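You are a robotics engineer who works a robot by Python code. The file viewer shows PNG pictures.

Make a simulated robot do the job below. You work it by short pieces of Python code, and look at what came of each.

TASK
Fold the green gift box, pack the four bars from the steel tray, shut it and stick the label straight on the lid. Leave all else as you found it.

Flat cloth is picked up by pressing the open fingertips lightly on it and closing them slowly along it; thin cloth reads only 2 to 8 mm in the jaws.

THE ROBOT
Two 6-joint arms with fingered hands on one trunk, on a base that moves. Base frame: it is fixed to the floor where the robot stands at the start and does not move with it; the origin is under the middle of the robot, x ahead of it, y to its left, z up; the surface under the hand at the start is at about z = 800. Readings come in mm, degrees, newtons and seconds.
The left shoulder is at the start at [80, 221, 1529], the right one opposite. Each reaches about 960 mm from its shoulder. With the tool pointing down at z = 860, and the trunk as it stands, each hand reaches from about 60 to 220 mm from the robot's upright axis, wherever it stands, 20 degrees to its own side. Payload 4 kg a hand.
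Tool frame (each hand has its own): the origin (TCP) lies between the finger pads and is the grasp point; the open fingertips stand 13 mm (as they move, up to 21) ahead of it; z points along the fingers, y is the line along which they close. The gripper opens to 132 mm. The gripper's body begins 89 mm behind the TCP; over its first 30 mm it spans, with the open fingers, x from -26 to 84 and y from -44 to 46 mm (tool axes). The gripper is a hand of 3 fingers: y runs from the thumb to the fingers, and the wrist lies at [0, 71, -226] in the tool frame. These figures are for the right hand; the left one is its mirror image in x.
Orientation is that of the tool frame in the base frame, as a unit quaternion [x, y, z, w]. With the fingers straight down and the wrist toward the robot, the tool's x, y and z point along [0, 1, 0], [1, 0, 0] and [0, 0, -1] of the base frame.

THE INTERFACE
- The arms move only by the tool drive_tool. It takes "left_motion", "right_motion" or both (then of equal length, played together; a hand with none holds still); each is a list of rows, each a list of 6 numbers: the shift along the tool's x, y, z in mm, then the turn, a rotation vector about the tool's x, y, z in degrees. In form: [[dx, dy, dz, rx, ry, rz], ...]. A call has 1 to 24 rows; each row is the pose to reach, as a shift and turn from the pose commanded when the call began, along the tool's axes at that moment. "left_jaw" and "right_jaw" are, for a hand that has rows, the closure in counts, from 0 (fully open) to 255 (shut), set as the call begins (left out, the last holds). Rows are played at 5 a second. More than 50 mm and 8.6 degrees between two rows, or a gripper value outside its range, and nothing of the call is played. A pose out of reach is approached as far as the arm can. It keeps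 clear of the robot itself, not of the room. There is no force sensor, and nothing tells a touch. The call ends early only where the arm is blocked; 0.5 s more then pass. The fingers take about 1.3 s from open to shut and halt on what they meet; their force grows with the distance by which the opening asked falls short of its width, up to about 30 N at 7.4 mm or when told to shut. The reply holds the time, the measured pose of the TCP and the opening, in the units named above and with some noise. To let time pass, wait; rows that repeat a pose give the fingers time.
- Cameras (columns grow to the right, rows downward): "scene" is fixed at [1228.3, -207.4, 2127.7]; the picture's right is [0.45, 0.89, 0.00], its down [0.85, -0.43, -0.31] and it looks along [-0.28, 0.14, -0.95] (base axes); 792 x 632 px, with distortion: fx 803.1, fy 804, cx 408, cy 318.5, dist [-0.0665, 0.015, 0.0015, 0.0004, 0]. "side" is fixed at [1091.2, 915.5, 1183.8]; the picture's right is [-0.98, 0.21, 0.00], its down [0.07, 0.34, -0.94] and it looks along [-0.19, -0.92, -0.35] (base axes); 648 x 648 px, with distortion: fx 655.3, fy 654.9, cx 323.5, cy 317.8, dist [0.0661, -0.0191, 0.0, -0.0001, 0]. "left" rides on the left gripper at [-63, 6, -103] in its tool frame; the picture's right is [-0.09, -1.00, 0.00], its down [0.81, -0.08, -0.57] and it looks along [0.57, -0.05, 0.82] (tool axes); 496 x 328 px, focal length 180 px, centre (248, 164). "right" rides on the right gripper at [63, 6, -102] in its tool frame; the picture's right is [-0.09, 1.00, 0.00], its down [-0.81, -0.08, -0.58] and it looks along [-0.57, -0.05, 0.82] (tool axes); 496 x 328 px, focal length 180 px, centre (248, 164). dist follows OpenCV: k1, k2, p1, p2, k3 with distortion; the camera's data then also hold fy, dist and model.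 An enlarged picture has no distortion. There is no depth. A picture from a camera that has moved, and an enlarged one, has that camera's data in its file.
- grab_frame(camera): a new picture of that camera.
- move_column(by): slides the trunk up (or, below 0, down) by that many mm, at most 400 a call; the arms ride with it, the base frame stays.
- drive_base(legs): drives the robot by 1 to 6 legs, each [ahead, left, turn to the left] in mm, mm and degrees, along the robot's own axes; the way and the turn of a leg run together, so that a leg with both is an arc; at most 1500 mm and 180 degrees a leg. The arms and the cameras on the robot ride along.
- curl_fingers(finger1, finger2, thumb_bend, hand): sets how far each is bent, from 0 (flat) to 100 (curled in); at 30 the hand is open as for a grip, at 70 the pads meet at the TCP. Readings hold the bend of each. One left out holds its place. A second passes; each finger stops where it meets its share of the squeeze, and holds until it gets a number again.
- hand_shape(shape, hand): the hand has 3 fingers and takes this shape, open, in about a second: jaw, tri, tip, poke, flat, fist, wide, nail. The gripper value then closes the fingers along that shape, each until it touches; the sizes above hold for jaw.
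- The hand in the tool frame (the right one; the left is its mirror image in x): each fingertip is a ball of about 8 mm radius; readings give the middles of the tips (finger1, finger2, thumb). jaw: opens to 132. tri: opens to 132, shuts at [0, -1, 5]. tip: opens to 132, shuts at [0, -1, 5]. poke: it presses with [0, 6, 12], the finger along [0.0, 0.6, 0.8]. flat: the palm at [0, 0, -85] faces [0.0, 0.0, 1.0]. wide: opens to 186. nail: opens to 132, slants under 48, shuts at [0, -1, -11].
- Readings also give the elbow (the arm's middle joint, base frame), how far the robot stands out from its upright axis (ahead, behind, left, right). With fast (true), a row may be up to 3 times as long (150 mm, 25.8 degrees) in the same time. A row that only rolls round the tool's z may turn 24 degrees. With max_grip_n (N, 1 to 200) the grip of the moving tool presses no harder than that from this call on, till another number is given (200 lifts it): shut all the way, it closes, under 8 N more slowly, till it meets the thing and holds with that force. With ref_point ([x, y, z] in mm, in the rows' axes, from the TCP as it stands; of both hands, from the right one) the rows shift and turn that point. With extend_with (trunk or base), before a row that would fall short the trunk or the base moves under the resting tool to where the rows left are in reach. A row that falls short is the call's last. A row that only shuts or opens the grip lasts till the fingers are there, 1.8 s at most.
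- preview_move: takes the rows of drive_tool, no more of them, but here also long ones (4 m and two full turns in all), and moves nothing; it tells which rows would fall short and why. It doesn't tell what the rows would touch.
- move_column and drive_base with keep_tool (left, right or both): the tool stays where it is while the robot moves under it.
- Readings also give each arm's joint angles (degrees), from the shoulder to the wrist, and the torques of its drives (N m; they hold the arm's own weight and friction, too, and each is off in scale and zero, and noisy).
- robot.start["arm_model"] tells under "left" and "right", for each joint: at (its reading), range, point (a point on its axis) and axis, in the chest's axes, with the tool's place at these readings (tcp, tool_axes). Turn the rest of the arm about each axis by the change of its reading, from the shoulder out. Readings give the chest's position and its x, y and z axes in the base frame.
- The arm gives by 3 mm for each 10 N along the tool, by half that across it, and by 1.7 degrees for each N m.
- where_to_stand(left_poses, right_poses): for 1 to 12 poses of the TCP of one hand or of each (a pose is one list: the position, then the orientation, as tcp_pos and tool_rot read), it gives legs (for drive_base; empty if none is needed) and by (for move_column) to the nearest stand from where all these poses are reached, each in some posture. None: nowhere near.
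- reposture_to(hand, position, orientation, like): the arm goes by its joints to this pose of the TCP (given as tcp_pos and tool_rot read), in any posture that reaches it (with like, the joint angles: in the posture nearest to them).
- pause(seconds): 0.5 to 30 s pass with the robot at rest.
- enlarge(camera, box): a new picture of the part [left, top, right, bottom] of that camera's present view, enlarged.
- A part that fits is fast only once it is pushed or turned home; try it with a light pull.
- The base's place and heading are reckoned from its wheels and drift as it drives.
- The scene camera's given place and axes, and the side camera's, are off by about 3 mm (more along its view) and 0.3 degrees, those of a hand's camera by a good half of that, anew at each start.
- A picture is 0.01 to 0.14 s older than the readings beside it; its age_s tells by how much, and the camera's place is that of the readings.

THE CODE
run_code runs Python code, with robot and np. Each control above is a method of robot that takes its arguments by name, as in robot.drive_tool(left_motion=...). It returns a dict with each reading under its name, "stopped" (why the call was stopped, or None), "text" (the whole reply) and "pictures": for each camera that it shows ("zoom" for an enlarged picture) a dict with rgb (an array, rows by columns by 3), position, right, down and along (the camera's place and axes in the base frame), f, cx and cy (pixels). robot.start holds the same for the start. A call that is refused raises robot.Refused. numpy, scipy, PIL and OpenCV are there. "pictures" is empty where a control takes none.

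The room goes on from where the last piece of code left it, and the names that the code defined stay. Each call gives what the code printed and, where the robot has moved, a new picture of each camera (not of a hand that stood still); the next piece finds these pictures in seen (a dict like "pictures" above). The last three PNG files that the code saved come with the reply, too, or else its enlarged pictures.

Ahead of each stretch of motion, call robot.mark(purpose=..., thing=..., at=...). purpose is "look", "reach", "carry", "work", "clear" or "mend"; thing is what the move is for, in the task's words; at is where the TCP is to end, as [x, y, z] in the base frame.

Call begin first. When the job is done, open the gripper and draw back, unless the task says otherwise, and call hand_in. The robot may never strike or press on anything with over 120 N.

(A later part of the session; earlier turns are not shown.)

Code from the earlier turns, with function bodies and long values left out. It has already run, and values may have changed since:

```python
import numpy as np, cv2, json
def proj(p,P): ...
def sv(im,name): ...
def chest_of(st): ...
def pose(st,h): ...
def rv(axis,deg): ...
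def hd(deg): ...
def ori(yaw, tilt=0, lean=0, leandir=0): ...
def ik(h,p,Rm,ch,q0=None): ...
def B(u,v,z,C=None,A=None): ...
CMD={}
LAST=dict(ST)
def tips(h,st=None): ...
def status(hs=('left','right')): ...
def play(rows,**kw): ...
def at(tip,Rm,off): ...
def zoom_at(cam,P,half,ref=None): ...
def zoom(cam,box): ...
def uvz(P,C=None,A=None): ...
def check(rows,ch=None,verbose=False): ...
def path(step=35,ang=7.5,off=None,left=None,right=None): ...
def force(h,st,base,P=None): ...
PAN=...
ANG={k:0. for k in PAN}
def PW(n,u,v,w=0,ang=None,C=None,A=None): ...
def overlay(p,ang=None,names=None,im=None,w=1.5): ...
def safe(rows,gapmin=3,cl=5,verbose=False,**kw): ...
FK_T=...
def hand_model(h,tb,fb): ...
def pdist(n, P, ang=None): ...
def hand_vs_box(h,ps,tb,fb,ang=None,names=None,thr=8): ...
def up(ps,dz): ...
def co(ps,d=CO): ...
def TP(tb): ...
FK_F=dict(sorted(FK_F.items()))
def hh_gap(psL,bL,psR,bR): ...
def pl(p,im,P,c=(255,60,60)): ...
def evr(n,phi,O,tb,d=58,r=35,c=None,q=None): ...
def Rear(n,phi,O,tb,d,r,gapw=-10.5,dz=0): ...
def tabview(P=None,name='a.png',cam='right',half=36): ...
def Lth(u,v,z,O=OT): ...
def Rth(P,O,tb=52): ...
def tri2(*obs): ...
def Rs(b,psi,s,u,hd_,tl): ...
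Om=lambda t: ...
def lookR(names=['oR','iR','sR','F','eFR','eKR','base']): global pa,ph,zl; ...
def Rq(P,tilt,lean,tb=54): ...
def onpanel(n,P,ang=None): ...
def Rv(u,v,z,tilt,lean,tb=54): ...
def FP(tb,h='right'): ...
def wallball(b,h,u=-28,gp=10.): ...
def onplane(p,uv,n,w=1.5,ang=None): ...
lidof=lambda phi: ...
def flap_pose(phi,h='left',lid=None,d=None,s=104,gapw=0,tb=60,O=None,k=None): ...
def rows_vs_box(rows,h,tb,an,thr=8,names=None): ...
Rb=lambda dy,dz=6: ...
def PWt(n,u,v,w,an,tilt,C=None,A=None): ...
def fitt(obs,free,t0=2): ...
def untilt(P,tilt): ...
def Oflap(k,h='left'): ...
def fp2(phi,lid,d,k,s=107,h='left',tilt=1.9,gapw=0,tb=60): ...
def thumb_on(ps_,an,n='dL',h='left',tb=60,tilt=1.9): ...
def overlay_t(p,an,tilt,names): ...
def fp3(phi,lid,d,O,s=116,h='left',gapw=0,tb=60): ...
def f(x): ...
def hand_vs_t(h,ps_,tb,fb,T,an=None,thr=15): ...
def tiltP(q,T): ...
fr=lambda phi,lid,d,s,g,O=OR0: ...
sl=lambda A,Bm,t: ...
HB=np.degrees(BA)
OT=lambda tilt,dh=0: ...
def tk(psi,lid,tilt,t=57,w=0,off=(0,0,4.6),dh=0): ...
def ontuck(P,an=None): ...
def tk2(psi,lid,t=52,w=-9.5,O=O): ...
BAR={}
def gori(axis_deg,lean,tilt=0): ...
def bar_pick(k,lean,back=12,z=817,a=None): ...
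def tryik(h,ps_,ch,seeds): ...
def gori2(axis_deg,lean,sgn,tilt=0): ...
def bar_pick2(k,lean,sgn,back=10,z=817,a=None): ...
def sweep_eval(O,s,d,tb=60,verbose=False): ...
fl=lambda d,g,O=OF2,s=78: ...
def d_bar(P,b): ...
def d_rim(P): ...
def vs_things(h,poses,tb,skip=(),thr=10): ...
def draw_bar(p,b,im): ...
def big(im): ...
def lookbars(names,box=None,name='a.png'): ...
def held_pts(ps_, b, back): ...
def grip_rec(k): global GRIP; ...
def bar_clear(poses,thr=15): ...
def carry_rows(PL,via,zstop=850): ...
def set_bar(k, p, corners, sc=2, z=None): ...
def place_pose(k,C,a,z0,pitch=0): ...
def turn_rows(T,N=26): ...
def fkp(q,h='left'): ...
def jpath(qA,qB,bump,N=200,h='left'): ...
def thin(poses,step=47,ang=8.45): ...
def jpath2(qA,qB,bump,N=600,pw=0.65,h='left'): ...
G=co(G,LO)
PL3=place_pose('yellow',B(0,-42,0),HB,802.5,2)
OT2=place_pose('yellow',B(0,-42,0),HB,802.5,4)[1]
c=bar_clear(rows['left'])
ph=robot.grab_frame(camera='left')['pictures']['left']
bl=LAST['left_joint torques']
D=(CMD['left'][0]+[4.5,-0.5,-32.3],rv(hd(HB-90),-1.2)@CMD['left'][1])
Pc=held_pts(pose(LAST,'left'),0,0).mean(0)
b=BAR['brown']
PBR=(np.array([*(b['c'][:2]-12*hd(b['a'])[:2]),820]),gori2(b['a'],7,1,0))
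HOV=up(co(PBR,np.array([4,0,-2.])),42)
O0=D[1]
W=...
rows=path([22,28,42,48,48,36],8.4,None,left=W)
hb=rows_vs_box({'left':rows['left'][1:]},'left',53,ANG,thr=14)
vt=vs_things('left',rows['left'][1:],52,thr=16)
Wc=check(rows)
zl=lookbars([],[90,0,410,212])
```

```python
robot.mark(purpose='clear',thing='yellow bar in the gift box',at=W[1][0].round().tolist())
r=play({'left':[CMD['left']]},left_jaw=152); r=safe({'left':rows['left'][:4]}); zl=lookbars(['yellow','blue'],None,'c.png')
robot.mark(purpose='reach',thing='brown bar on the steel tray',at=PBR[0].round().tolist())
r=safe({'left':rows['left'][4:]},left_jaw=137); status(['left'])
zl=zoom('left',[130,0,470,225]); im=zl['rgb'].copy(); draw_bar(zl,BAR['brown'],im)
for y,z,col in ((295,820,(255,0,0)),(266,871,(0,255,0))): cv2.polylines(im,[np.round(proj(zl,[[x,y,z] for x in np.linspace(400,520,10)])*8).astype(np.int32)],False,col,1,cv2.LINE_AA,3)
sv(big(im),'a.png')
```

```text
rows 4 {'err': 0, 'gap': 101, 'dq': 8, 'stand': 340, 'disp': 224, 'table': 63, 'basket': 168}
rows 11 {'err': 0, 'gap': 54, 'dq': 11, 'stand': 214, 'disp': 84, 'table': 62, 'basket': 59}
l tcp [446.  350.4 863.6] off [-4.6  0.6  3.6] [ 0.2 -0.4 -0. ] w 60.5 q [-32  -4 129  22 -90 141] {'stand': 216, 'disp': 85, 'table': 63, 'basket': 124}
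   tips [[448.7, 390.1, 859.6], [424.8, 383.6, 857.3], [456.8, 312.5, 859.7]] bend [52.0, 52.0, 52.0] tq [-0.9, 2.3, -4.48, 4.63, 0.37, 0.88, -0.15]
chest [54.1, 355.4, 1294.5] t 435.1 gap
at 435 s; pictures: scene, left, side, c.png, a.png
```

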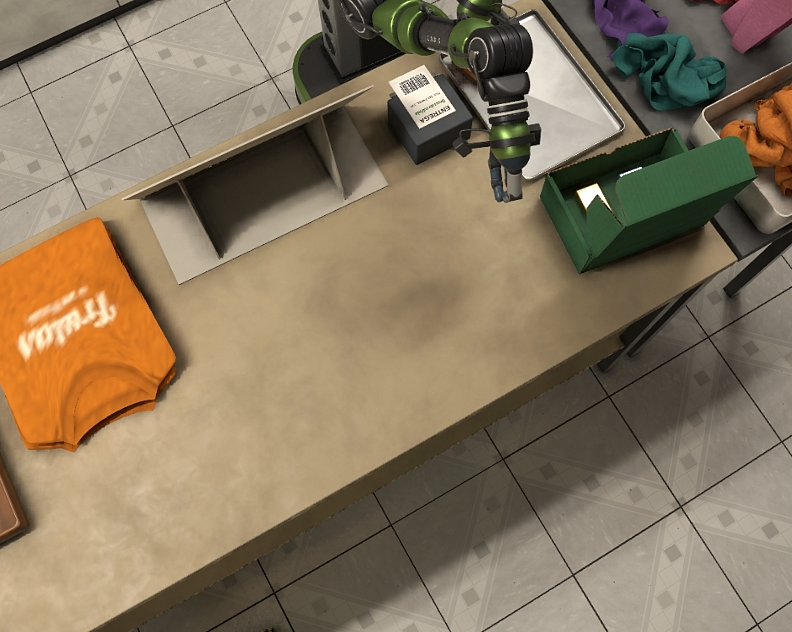

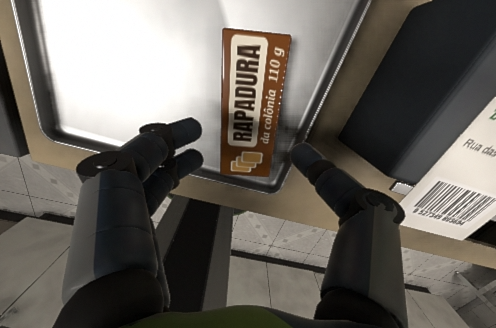

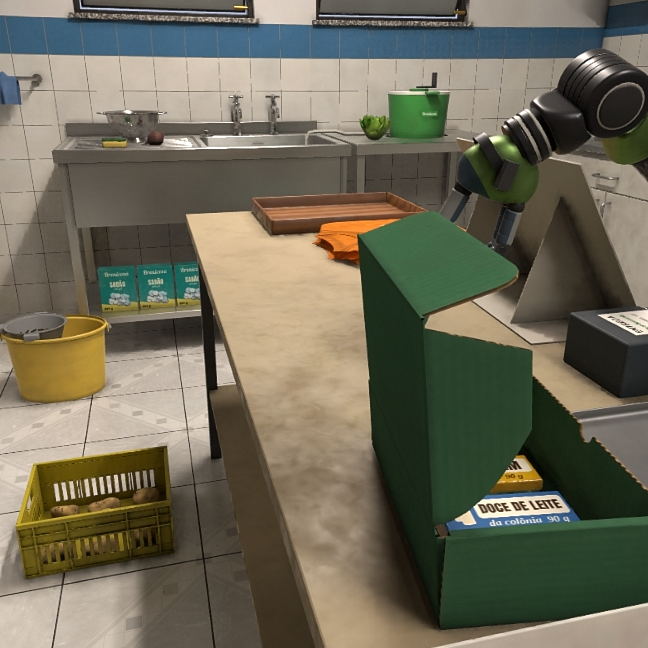

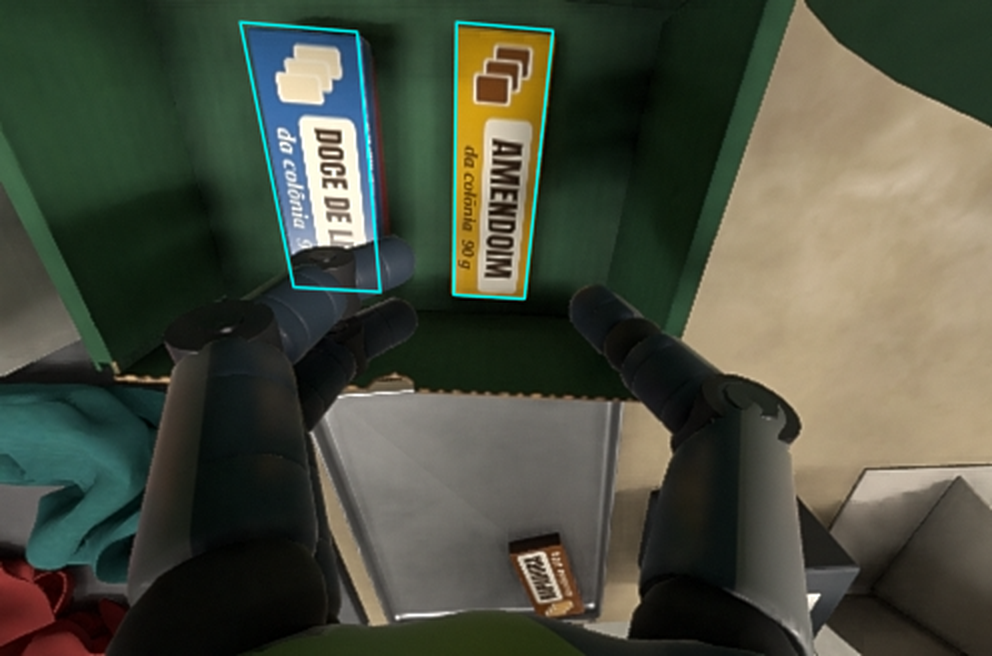

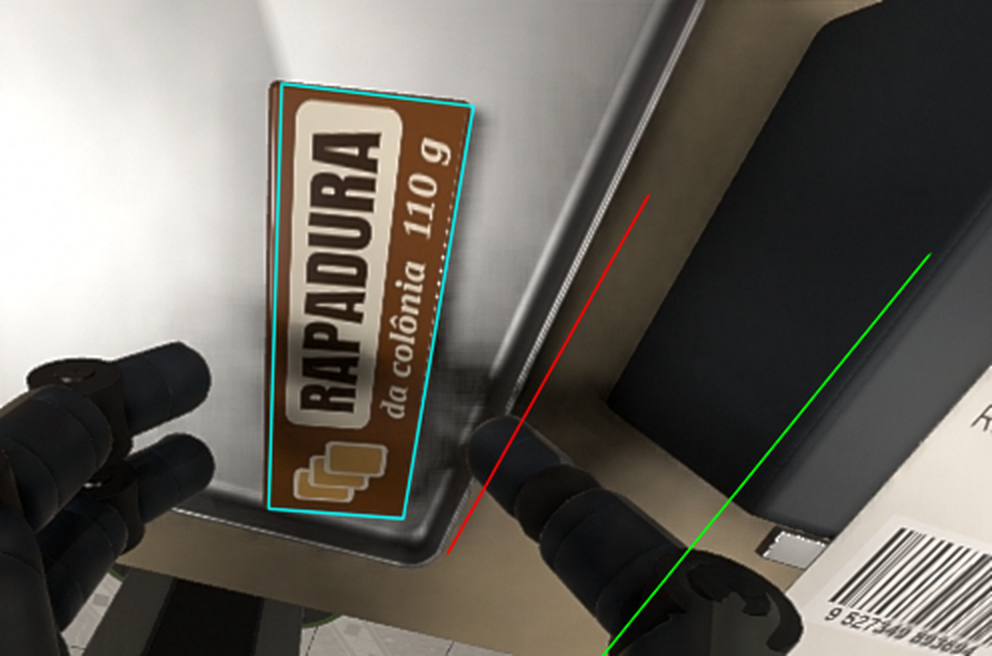

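```python
LAB1=zoom('left',[356,130,496,260]); sv(big(LAB1['rgb']),'b.png'); LAB1F=robot.grab_frame(camera='left')['pictures']['left']
LO=np.array([4.6,-.6,-3.6]); O=PBR[1]; G=(PBR[0]+[0,4.5,-0.3],O)
rows=path([18,8],8,None,left=[co(up(G,9),LO),co(G,LO)]); G=co(G,LO)
robot.mark(purpose='reach',thing='brown bar on the steel tray',at=(G[0]-LO).round().tolist())
r=safe(rows,cl=0); print(pose(LAST,'left')[0],tips('left'))
r=play({'left':[CMD['left']]},left_jaw=255,max_grip_n=15); status(['left'])
zl=lookbars(['brown'],[90,0,410,212]); LAB2=zoom('left',[376,110,496,280]); sv(big(LAB2['rgb']),'c.png')
```

```text
rows 4 {'err': 0, 'gap': 63, 'dq': 2, 'stand': 213, 'disp': 52, 'table': 18, 'basket': 119}
[448.4 352.7 820.2] [[451.1 392.4 816.2]
 [427.2 385.9 813.9]
 [459.2 314.8 816.3]]
l tcp [448.3 352.5 819.8] off [-2.9 -1.2  3.7] [-0.   0.1  0.1] w 46.3 q [-31  -6 124  22 -84 138] {'stand': 213, 'disp': 52, 'table': 19, 'basket': 121}
   tips [[451.9, 386.8, 816.0], [428.8, 382.0, 813.2], [456.6, 325.3, 817.1]] bend [55.0, 55.0, 57.0] tq [0.19, 1.53, -4.26, 4.65, 0.52, 0.57, -0.17]
chest [53.9, 355.5, 1294.5] t 437.4 gap
at 437 s; pictures: scene, left, side, b.png, a.png, c.png
```

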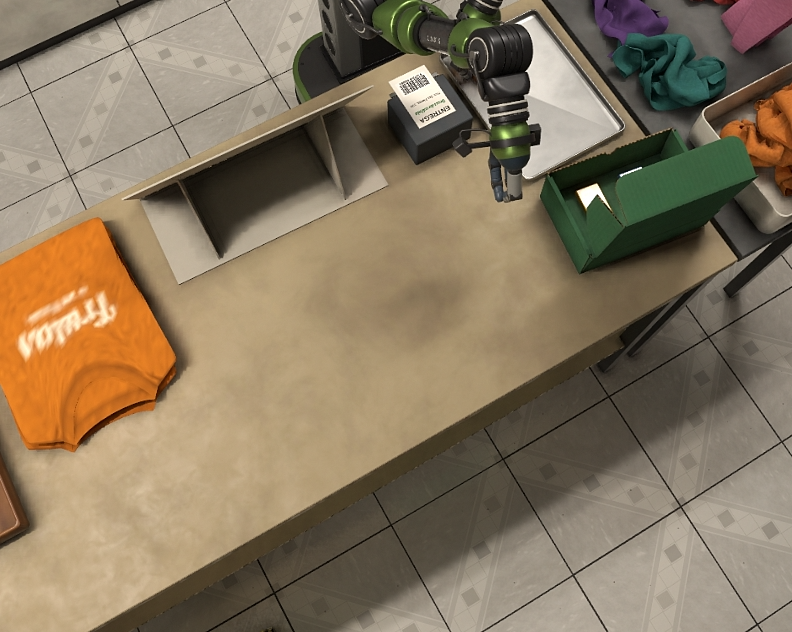

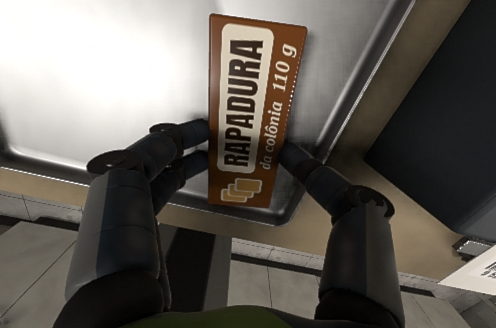

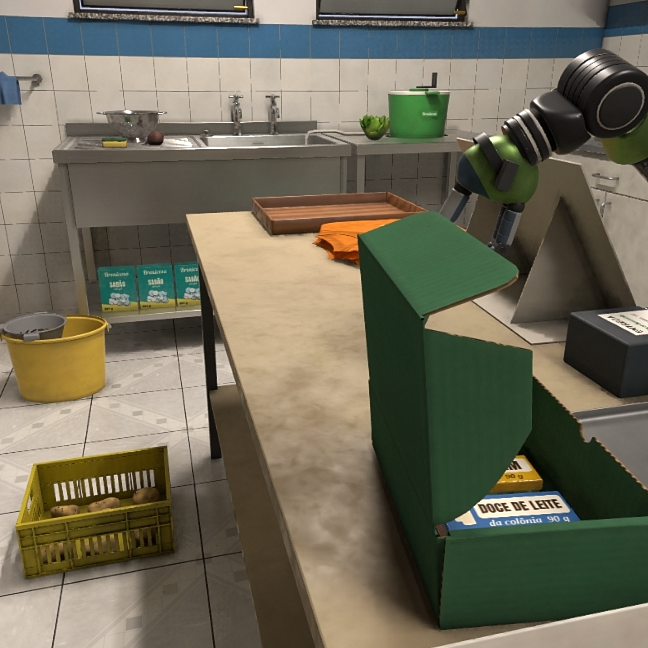

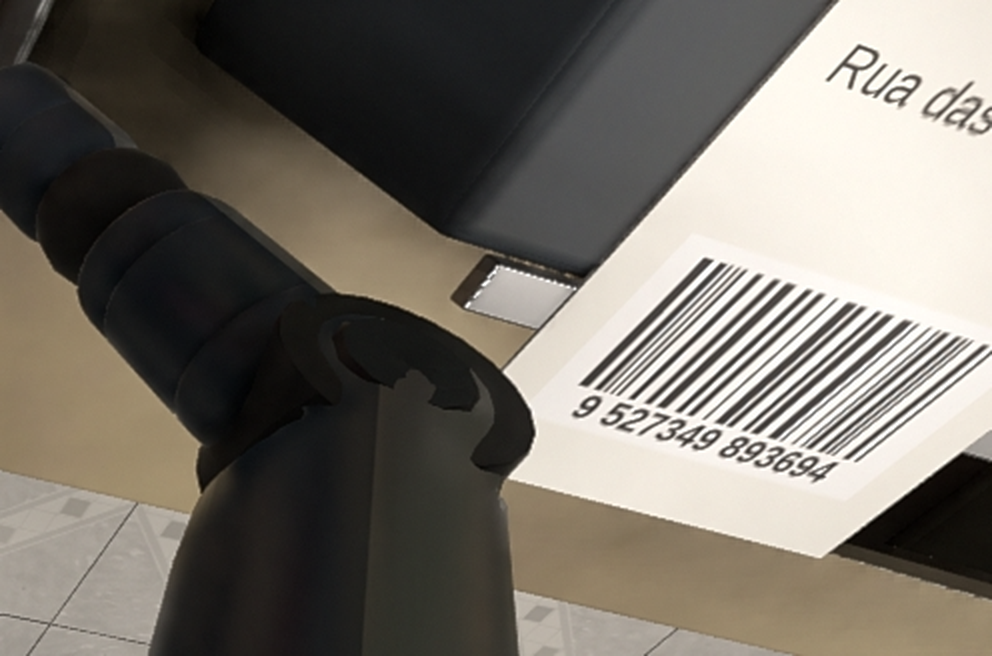

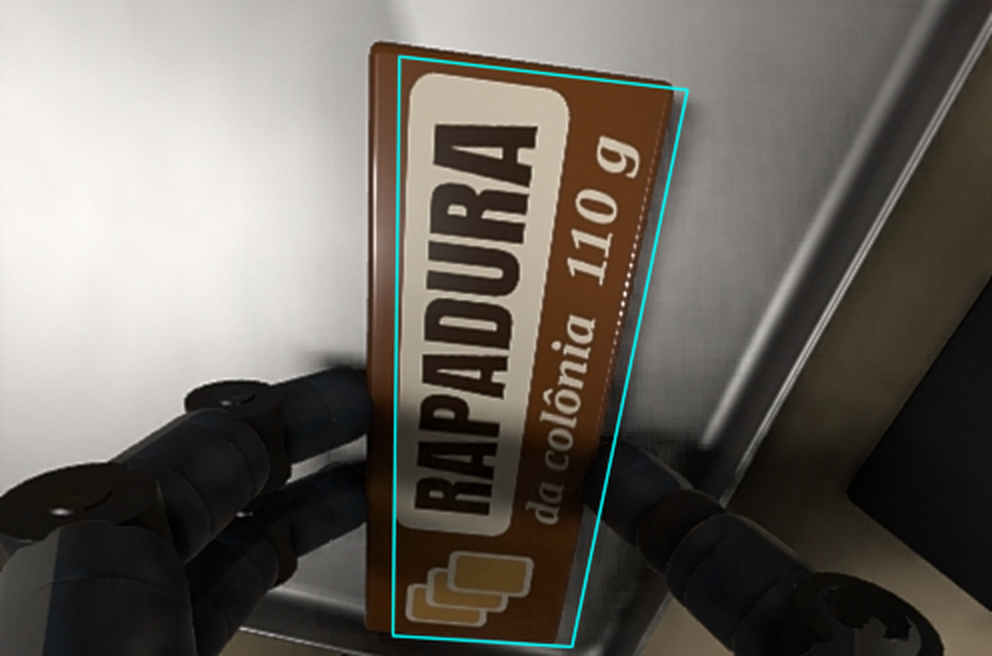

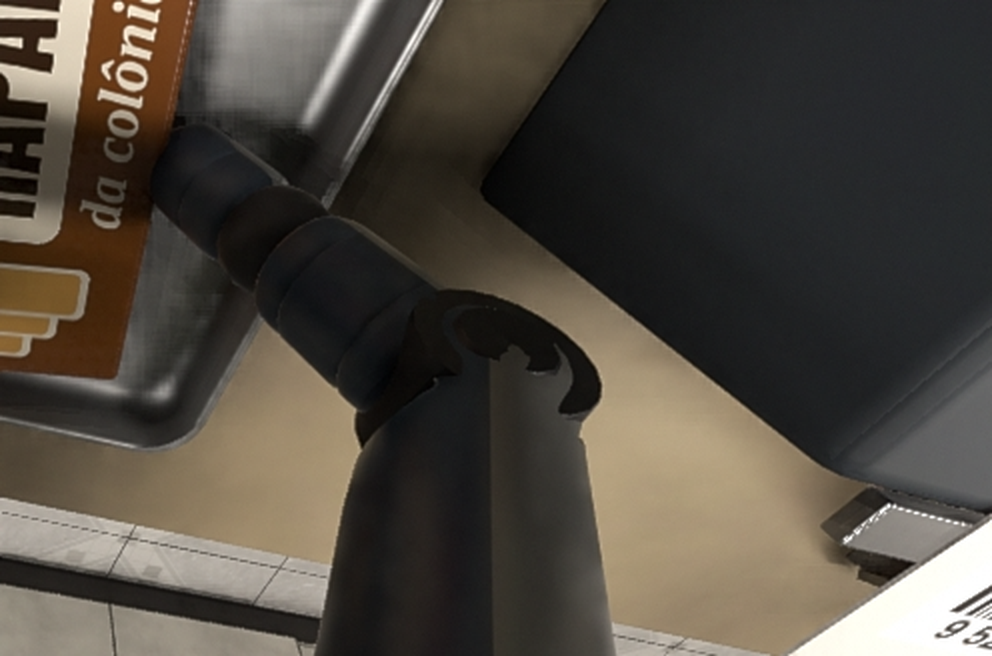

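```python
set_bar('brown',zl,[(555,645),(366,630),(370,42),(673,82)]); grip_rec('brown'); BAR['yellow']['H']=15
PL4=place_pose('brown',BAR['yellow']['c'],HB,817.5,1); O0=CMD['left'][1]; OT2=place_pose('brown',BAR['yellow']['c'],HB,817.5,4)[1]
print(uvz(PL4[0][None]),hand_vs_box('left',PL4,54,54,ANG,thr=14),vs_things('left',[PL4],54,skip=('brown',),thr=14),ik('left',*PL4,chest_of(LAST),np.array([-8,56,0,30,40,-79,85.])))
W=[up(G,14),(G[0]+[10,6,44],sl(O0,OT2,.1)),(np.array([515,372,896.]),sl(O0,OT2,.35)),(np.array([590,384,912.]),sl(O0,OT2,.7)),(np.array([665,394,918.]),OT2),(np.array([745,401,918.]),OT2),(np.array([*PL4[0][:2]+[-12,1],912]),sl(OT2,PL4[1],.5)),(np.array([*PL4[0][:2]+[0,0],890]),PL4[1]),(np.array([*PL4[0][:2]+[2.5,-.5],854]),PL4[1])]
rows=path([14,32,40,44,44,44,30,25,20],8.4,None,left=W)
c=bar_clear(rows['left'][1:]); hb=rows_vs_box(rows,'left',56,ANG,thr=16); vt=vs_things('left',rows['left'],56,skip=('brown',),thr=14); print(c,hb,vt); Wc=check(rows)
assert min([*c.values(),*hb.values(),*vt.values(),99])>=5 and Wc['err']<1
robot.mark(purpose='carry',thing='brown bar into the gift box',at=PL4[0].round().tolist())
r=safe({'left':rows['left'][:2]},cl=0); assert LAST['left_width']>42
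r=safe({'left':rows['left'][2:]}); status(['left']); print(uvz(held_pts(pose(LAST,'left'),0,0))[[0,2,24,26]].round())
zl=lookbars(['yellow'],[90,0,410,212])
```

```text
brown [457.8 357.5 818. ] 14.0 118.8 48.8
[[ -9.9 -44.3 835.1]] {'thumb/eFR': 12, 'thumb/oR': 14, 'thumb/sR': 9, 'thumb/iR': 7} {'thumb/yellow': 13, 'fing/yellow': 6, 'fing/blue': 12} (array([ -9.2,  54.7,   0. ,  33.6,  39.9, -79.4,  87.9]), 4.583804963364163e-13)
{'F': 14} {'fing/table': 16, 'thumb/sR': 15, 'thumb/iR': 15} {}
rows 18 {'err': 0, 'gap': 65, 'dq': 10, 'stand': 214, 'disp': 62, 'table': 32, 'basket': 57}
rows 2 {'err': 0, 'gap': 67, 'dq': 3, 'stand': 214, 'disp': 62, 'table': 32, 'basket': 118}
rows 16 {'err': 0, 'gap': 65, 'dq': 10, 'stand': 222, 'disp': 90, 'table': 62, 'basket': 56}
l tcp [816.9 400.5 856.1] off [-4.   0.8  2.1] [ 0.  -0.2  0.1] w 45.5 q [ -9  52  42  39 -83  91] {'stand': 351, 'disp': 229, 'table': 83, 'basket': 176}
   tips [[831.2, 431.1, 851.4], [807.3, 433.0, 848.6], [815.5, 371.2, 852.7]] bend [56.0, 55.0, 57.0] tq [-0.85, 15.03, -4.23, 5.66, 0.83, 0.32, -0.25]
chest [54.3, 355.1, 1295.8] t 442.7 gap 
[[-60. -65. 837.]
 [-60. -18. 837.]
 [ 59. -65. 840.]
 [ 59. -18. 840.]]
at 443 s; pictures: scene, left, side, a.png
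```

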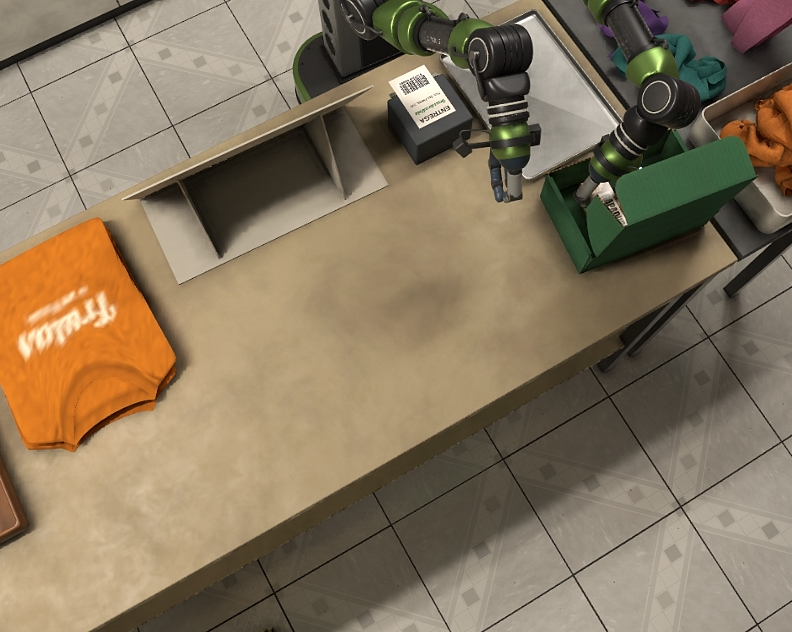

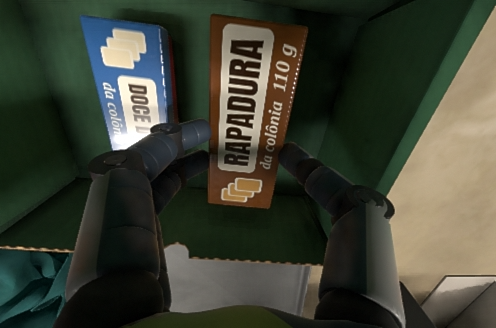

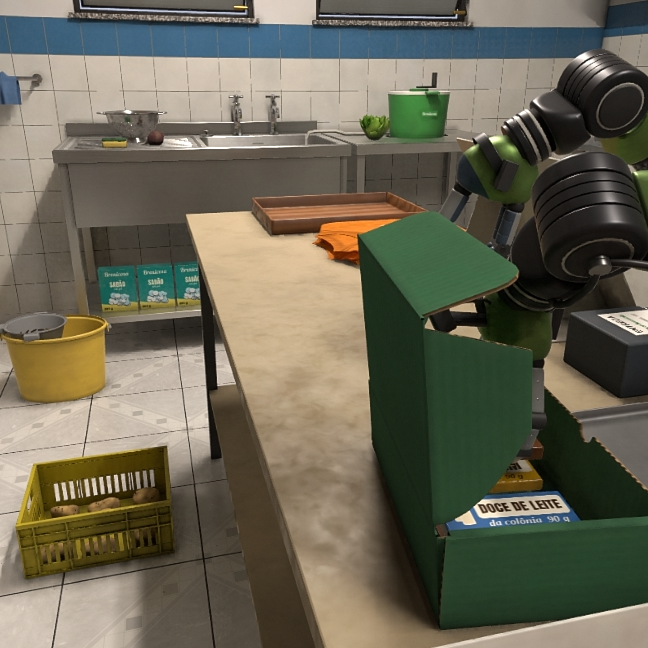

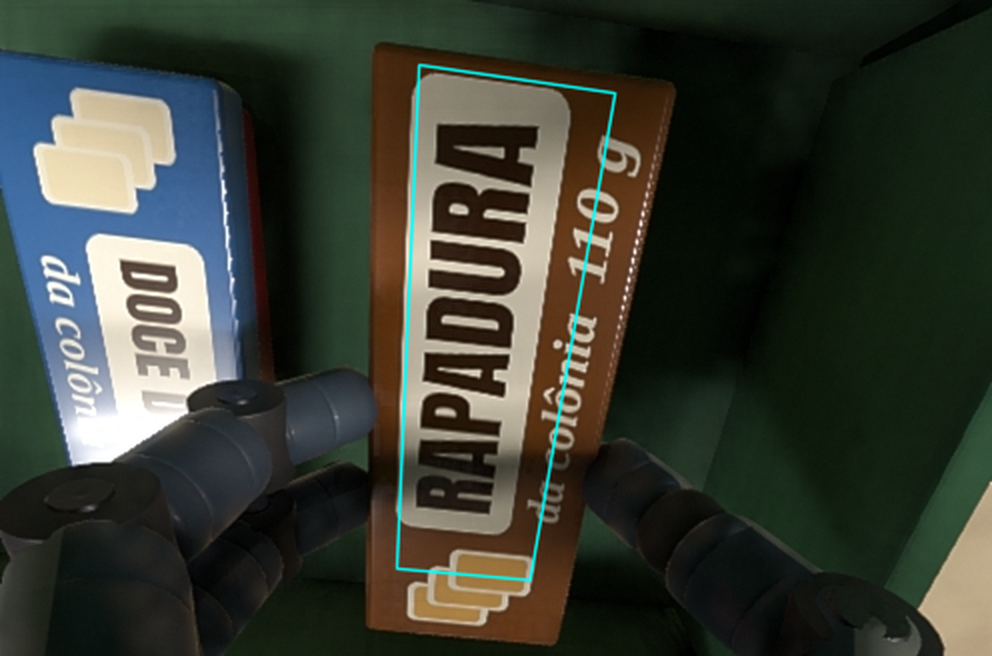

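```python
bl=LAST['left_joint torques']; D=(CMD['left'][0]+[1.5,-0.5,-21.5],CMD['left'][1])
rows=path([9,5],8,None,left=[up(D,4),D]); r=safe(rows,cl=0); print(pose(LAST,'left')[0],force('left',LAST,bl)); print(uvz(held_pts(pose(LAST,'left'),0,0))[[0,2,24,26]].round(1))
zl=lookbars(['yellow'],[90,0,410,212])
VC=-40
def corner(theta,tilt,tb=60,s=149,w=-9.7):
    an={**ANG,'lid':theta+90-ANG['K']}; return at(PW('lid',160+s,VC,w,an),ori(180+HB,tilt),TP(tb)),an
def psi_of(ps_,an,fb):
    L=hand_model('right',fb,fb)['fing']; P=np.array([c for c,r in L])@ps_[1].T+ps_[0]; rr=np.array([r for c,r in L])
    for psi in np.arange(175,60,-1.):
        if (pdist('tuck',P,{**an,'tuck':psi})[0]-rr).min()<0: return psi+1
    return 60
for tb in (60,62):
    for th_,tl in [(-8,-18),(-8,-25),(15,-25),(35,-30),(50,-40),(60,-45),(64,-50),(68,-50),(68,-56)]:
        ps_,an=corner(th_,tl,tb); psi=psi_of(ps_,an,tb); an['tuck']=max(psi,77); tipP=uvz(PW('tuck',392,0,-1.5,an)[None])[0]
        print(tb,th_,tl,'psi',psi,'tip',tipP[[0,2]].round(),'t_f',ontuck((ps_[0]+ps_[1]@FP(tb))[None],an)[0,0],hand_vs_box('right',ps_,tb,tb,an,thr=12))
```

```text
rows 3 {'err': 0, 'gap': 118, 'dq': 7, 'stand': 357, 'disp': 228, 'table': 60, 'basket': 179}
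[818.4 398.4 834. ] (array([0.4, 0. , 0. ]), array([-0.4, -1. ,  0.6, -0. ,  0. ,  0. ]))
[[-58.1 -66.9 815.2]
 [-58.2 -20.3 815.2]
 [ 60.3 -66.7 817.7]
 [ 60.2 -20.2 817.7]]
60 -8 -18 psi 147.0 tip [ 58. 985.] t_f 47.2 {'thumb/lid': 0, 'thumb/tuck': 1, 'fing/tuck': 0}
60 -8 -25 psi 153.0 tip [ 63. 980.] t_f 49.1 {'thumb/lid': 0, 'thumb/tuck': 0, 'fing/tuck': 0}
60 15 -25 psi 132.0 tip [  2. 975.] t_f 43.0 {'thumb/lid': 0, 'thumb/tuck': 5, 'fing/tuck': 1}
60 35 -30 psi 116.0 tip [-44. 949.] t_f 39.4 {'thumb/lid': 0, 'thumb/tuck': 5, 'fing/tuck': 0}
60 50 -40 psi 110.0 tip [-65. 916.] t_f 38.4 {'thumb/lid': 0, 'thumb/tuck': 5, 'fing/tuck': 0}
60 60 -45 psi 105.0 tip [-75. 891.] t_f 37.2 {'thumb/lid': 0, 'thumb/tuck': 5, 'fing/tuck': 1}
60 64 -50 psi 106.0 tip [-74. 879.] t_f 37.4 {'thumb/lid': 0, 'thumb/tuck': 5, 'fing/tuck': 0}
60 68 -50 psi 101.0 tip [-80. 869.] t_f 36.7 {'thumb/lid': 0, 'thumb/tuck': 5, 'fing/tuck': 0}
60 68 -56 psi 108.0 tip [-71. 868.] t_f 37.9 {'thumb/lid': 0, 'thumb/tuck': 5, 'fing/tuck': 0}
62 -8 -18 psi 152.0 tip [ 62. 981.] t_f 40.9 {'thumb/lid': 0, 'thumb/tuck': 1, 'fing/tuck': 1}
62 -8 -25 psi 158.0 tip [ 69. 977.] t_f 42.8 {'thumb/lid': 0, 'thumb/tuck': 0, 'fing/tuck': 1}
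62 15 -25 psi 137.0 tip [  7. 972.] t_f 36.8 {'thumb/lid': 0, 'thumb/tuck': 5, 'fing/tuck': 0}
62 35 -30 psi 122.0 tip [-38. 945.] t_f 32.9 {'thumb/lid': 0, 'thumb/tuck': 5, 'fing/tuck': 0}
62 50 -40 psi 116.0 tip [-58. 913.] t_f 31.9 {'thumb/lid': 0, 'thumb/tuck': 5, 'fing/tuck': 0}
62 60 -45 psi 110.0 tip [-69. 889.] t_f 30.8 {'thumb/lid': 0, 'thumb/tuck': 5, 'fing/tuck': 0}
62 64 -50 psi 112.0 tip [-67. 878.] t_f 30.9 {'thumb/lid': 0, 'thumb/tuck': 5, 'fing/tuck': 0}
62 68 -50 psi 107.0 tip [-72. 868.] t_f 30.1 {'thumb/lid': 0, 'thumb/tuck': 5, 'fing/tuck': 0}
62 68 -56 psi 114.0 tip [-64. 868.] t_f 31.4 {'thumb/lid': 0, 'thumb/tuck': 5, 'fing/tuck': 0}
at 444 s; pictures: scene, left, side, a.png
```

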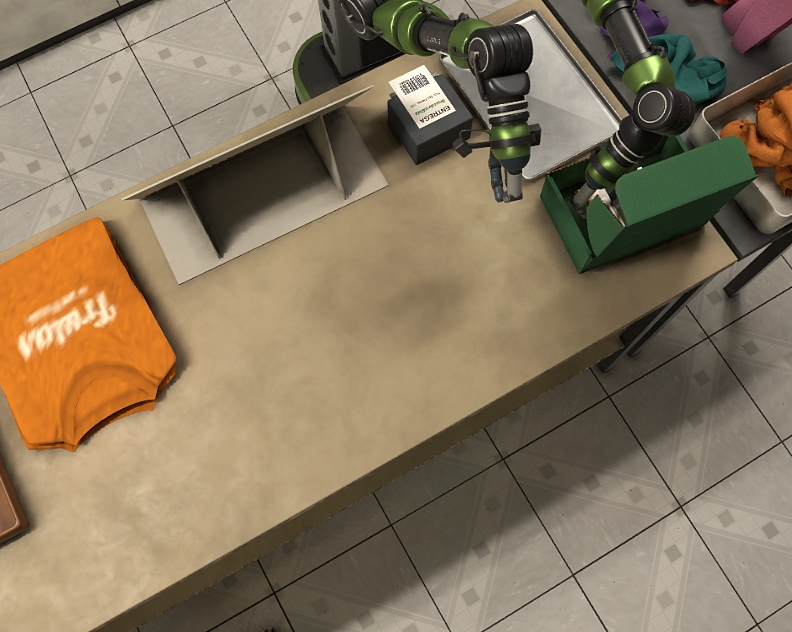

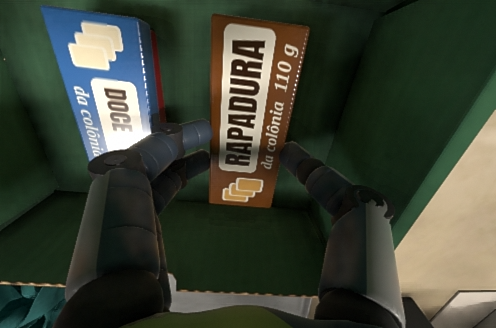

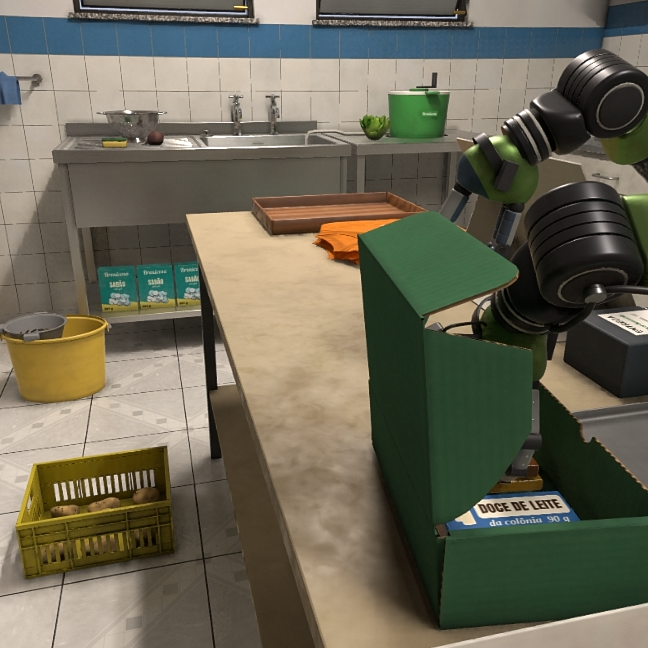

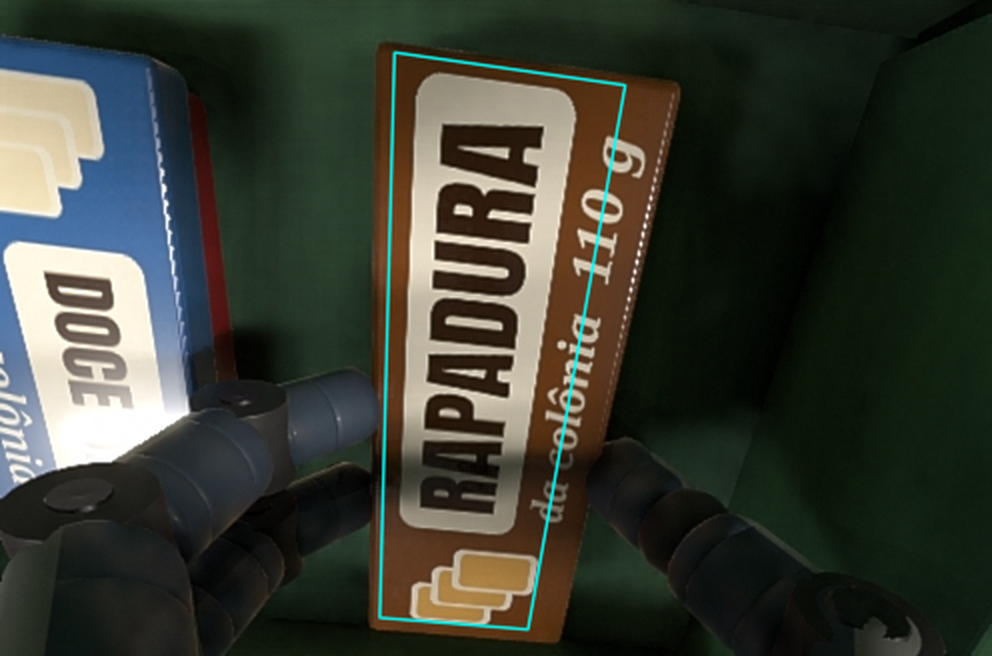

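```python
print(PAN); print(ANG); print(BAR); print(CMD)
status()
```

```text
{'base': (None, None, None, [(-81, -128), (81, -128), (81, 128), (-81, 128)]), 'F': ('base', (-81, 0), (-1, 0), [(-81, -124.5), (-160, -124.5), (-160, 124.5), (-81, 124.5)]), 'K': ('base', (81, 0), (1, 0), [(81, -124.5), (160, -124.5), (160, 124.5), (81, 124.5)]), 'lid': ('K', (160, 0), (1, 0), [(160, -117.5), (320, -117.5), (320, 117.5), (160, 117.5)]), 'tuck': ('lid', (320, 0), (1, 0), [(320, -112), (376, -112), (387, -107), (392, -96), (392, 96), (387, 107), (376, 112), (320, 112)]), 'eFL': ('F', (0, 124.5), (0, 1), [(-84.5, 124.5), (-84.5, 198), (-88, 202), (-143, 202), (-155, 176), (-158.5, 124.5)]), 'eKL': ('K', (0, 124.5), (0, 1), [(84.5, 124.5), (84.5, 198), (88, 202), (143, 202), (155, 176), (158.5, 124.5)]), 'oL': ('base', (0, 128), (0, 1), [(-82.5, 128), (-82.5, 207), (82.5, 207), (82.5, 128)]), 'sL': ('oL', (0, 207), (0, 1), [(-78.5, 207), (-78.5, 213.3), (78.5, 213.3), (78.5, 207)]), 'iL': ('sL', (0, 213.3), (0, 1), [(-78.5, 213.3), (-75.5, 290.3), (-57, 290.3), (-57, 293.5), (-29, 293.5), (-29, 290.3), (29, 290.3), (29, 293.5), (57, 293.5), (57, 290.3), (75.5, 290.3), (78.5, 213.3)]), 'dL': ('lid', (0, 117.5), (0, 1), [(163.2, 117.5), (165.03333333333333, 129.16666666666666), (170.53333333333333, 140.83333333333334), (179.7, 152.5), (192.53333333333333, 164.16666666666666), (209.03333333333333, 175.83333333333334), (229.2, 187.5), (288.5, 187.5), (313.5, 117.5)]), 'eFR': ('F', (0, -124.5), (0, -1), [(-84.5, -124.5), (-84.5, -198), (-88, -202), (-143, -202), (-155, -176), (-158.5, -124.5)]), 'eKR': ('K', (0, -124.5), (0, -1), [(84.5, -124.5), (84.5, -198), (88, -202), (143, -202), (155, -176), (158.5, -124.5)]), 'oR': ('base', (0, -128), (0, -1), [(-82.5, -128), (-82.5, -207), (82.5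, -207), (82.5, -128)]), 'sR': ('oR', (0, -207), (0, -1), [(-78.5, -207), (-78.5, -213.3), (78.5, -213.3), (78.5, -207)]), 'iR': ('sR', (0, -213.3), (0, -1), [(-78.5, -213.3), (-75.5, -290.3), (-57, -290.3), (-57, -293.5), (-29, -293.5), (-29, -290.3), (29, -290.3), (29, -293.5), (57, -293.5), (57, -290.3), (75.5, -290.3), (78.5, -213.3)]), 'dR': ('lid', (0, -117.5), (0, -1), [(163.2, -117.5), (165.03333333333333, -129.16666666666666), (170.53333333333333, -140.83333333333334), (179.7, -152.5), (192.53333333333333, -164.16666666666666), (209.03333333333333, -175.83333333333334), (229.2, -187.5), (288.5, -187.5), (313.5, -117.5)])}
{'base': 0.0, 'F': 86, 'K': 88, 'lid': -6, 'tuck': 77, 'eFL': 90, 'eKL': 90, 'oL': 90, 'sL': 90.0, 'iL': 90.0, 'dL': 87.5, 'eFR': 90, 'eKR': 90, 'oR': 90, 'sR': 90.0, 'iR': 90.0, 'dR': 87}
{'brown': {'c': array([457.8, 357.5, 818. ]), 'a': np.float64(14.027457334902175), 'L': np.float64(118.44293446766937), 'W': np.float64(46.57831505742277), 'z0': 802.0, 'H': 16.0}, 'red': {'c': array([834.8, 484.4, 809.4]), 'a': np.float64(-4.8), 'L': np.float64(108.77913676312124), 'W': np.float64(46.278351430205504), 'z0': 802.5, 'H': 16.0}, 'yellow': {'c': array([829.4, 401.8, 810. ]), 'a': np.float64(-4.8), 'L': np.float64(127.28727389011262), 'W': np.float64(42.311593478023354), 'z0': 802.5, 'H': 15}, 'blue': {'c': array([834.5, 484.3, 826.9]), 'a': np.float64(-4.8), 'L': np.float64(111.92677078500009), 'W': 46, 'z0': 818.5, 'H': 16.0}}
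{'left': (array([822.4, 399.2, 832.5]), array([[-1. ,  0.1,  0.1],
       [ 0.1,  1. , -0. ],
       [-0.1, -0. , -1. ]])), 'right': (array([775., 210., 967.]), array([[-0.3, -0.9,  0.3],
       [-1. ,  0.2, -0.1],
       [-0. , -0.3, -1. ]]))}
l tcp [818.4 398.4 834. ] off [-4.  -0.8  1.5] [ 0.  -0.2  0.1] w 45.5 q [ -9  54  36  40 -80  88] {'stand': 355, 'disp': 222, 'table': 61, 'basket': 175}
   tips [[833.1, 428.7, 831.1], [808.8, 430.9, 826.5], [816.7, 369.0, 830.1]] bend [56.0, 56.0, 57.0] tq [-0.39, 16.18, -3.76, 5.19, 0.84, 0.38, -0.31]
r tcp [774.6 211.9 966. ] off [-0.4  1.9 -1. ] [0.1 0.4 0.5] w 0.1 q [ -12   30   96  -24  -73 -158] {'stand': 109, 'disp': 76, 'table': 106, 'basket': 376}
   tips [[770.2, 200.9, 963.8], [777.7, 224.3, 962.1], [776.3, 211.0, 964.6]] bend [73.0, 73.0, 72.0] tq [0.29, 24.95, 1.78, 4.16, -0.44, 1.05, 0.02]
chest [54.4, 355.1, 1295.8] t 443.6 gap 116
at 444 s; pictures: none, as the robot has not moved
```

```python
ps=zoom('scene',[490,70,790,310]); sv(overlay(ps),'a.png')
pd=zoom('side',[250,140,648,648]); sv(np.asarray(pd['rgb']).astype(np.uint8),'b.png')
pl=robot.grab_frame(camera='left')['pictures']['left']; sv(big(pl['rgb']),'c.png')
print(FK_T, FK_F)
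```

```text
{30: ((-61, -49), (-75, 4)), 41: ((-58, -50), (-57.5, 4.6)), 48: ((-58, -49), (-45.7, 4.2)), 60: ((-56, -42), (-25.5, 3.8)), 70: ((-42, -39), (-9, 4)), 74: ((-39, -39), (0, 0))} {30: ((59.5, -49), (70, -16), (74, 5)), 50: ((52, -44), (48, -13), (40, 5)), 70: ((42, -42), (23, -11), (8.4, 5.3)), 79: ((38, -41), (13, -14), (-6.8, -6)), 90: ((33, -41), (1, -21), (-19, -27)), 97: ((31, -41), (-5, -26), (-21.8, -38.6))}
at 444 s; pictures: a.png, b.png, c.png
```

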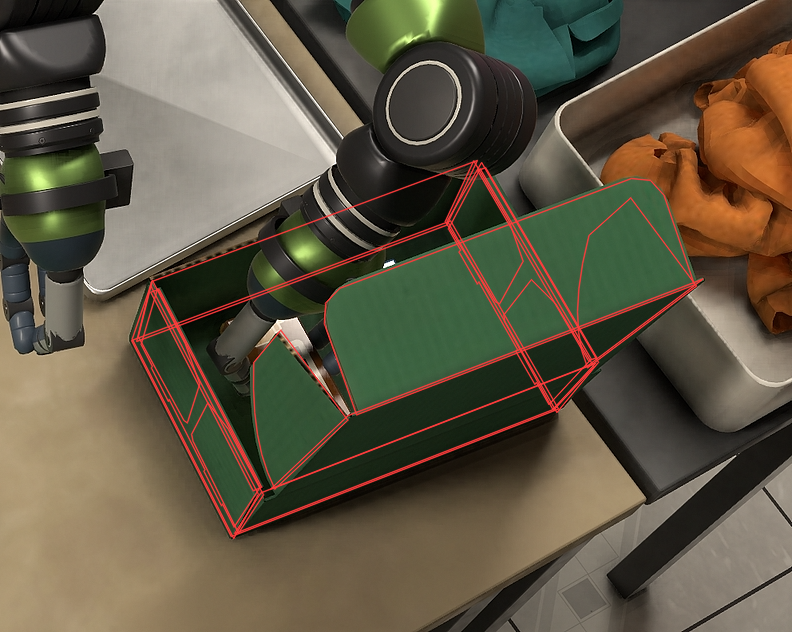

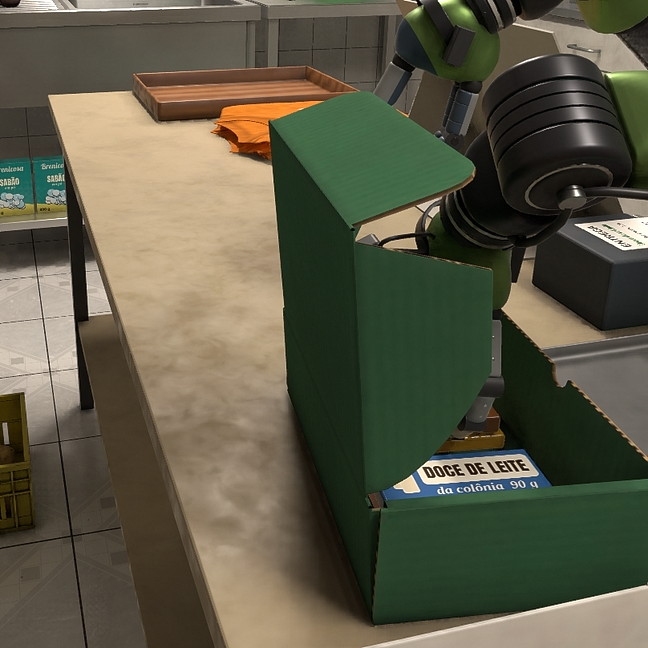

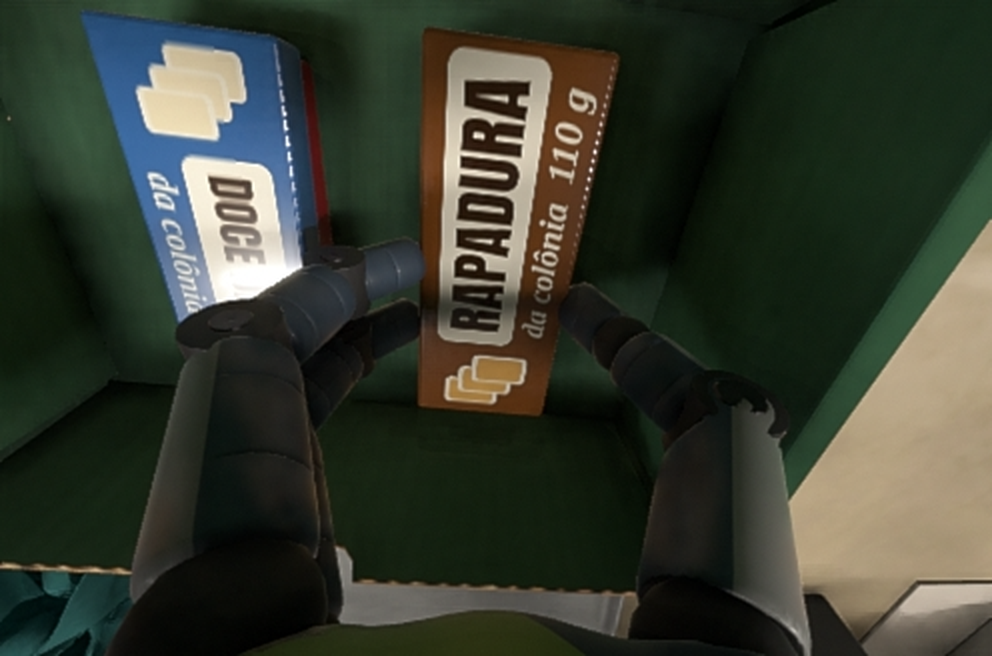

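```python
pa=zoom_at('scene',[490,207,871],66); sv(np.asarray(pa['rgb']).astype(np.uint8),'a.png')
pb=zoom_at('side',[470,207,860],70); sv(np.asarray(pb['rgb']).astype(np.uint8),'b.png')
sv(np.vstack([big(LAB1['rgb']),big(LAB2['rgb'])]),'c.png')
print(LAB1['position'],LAB2['position'])
```

```text
[490.4 369.6 973.2] [493.8 370.9 929.6]
at 444 s; pictures: a.png, b.png, c.png
```

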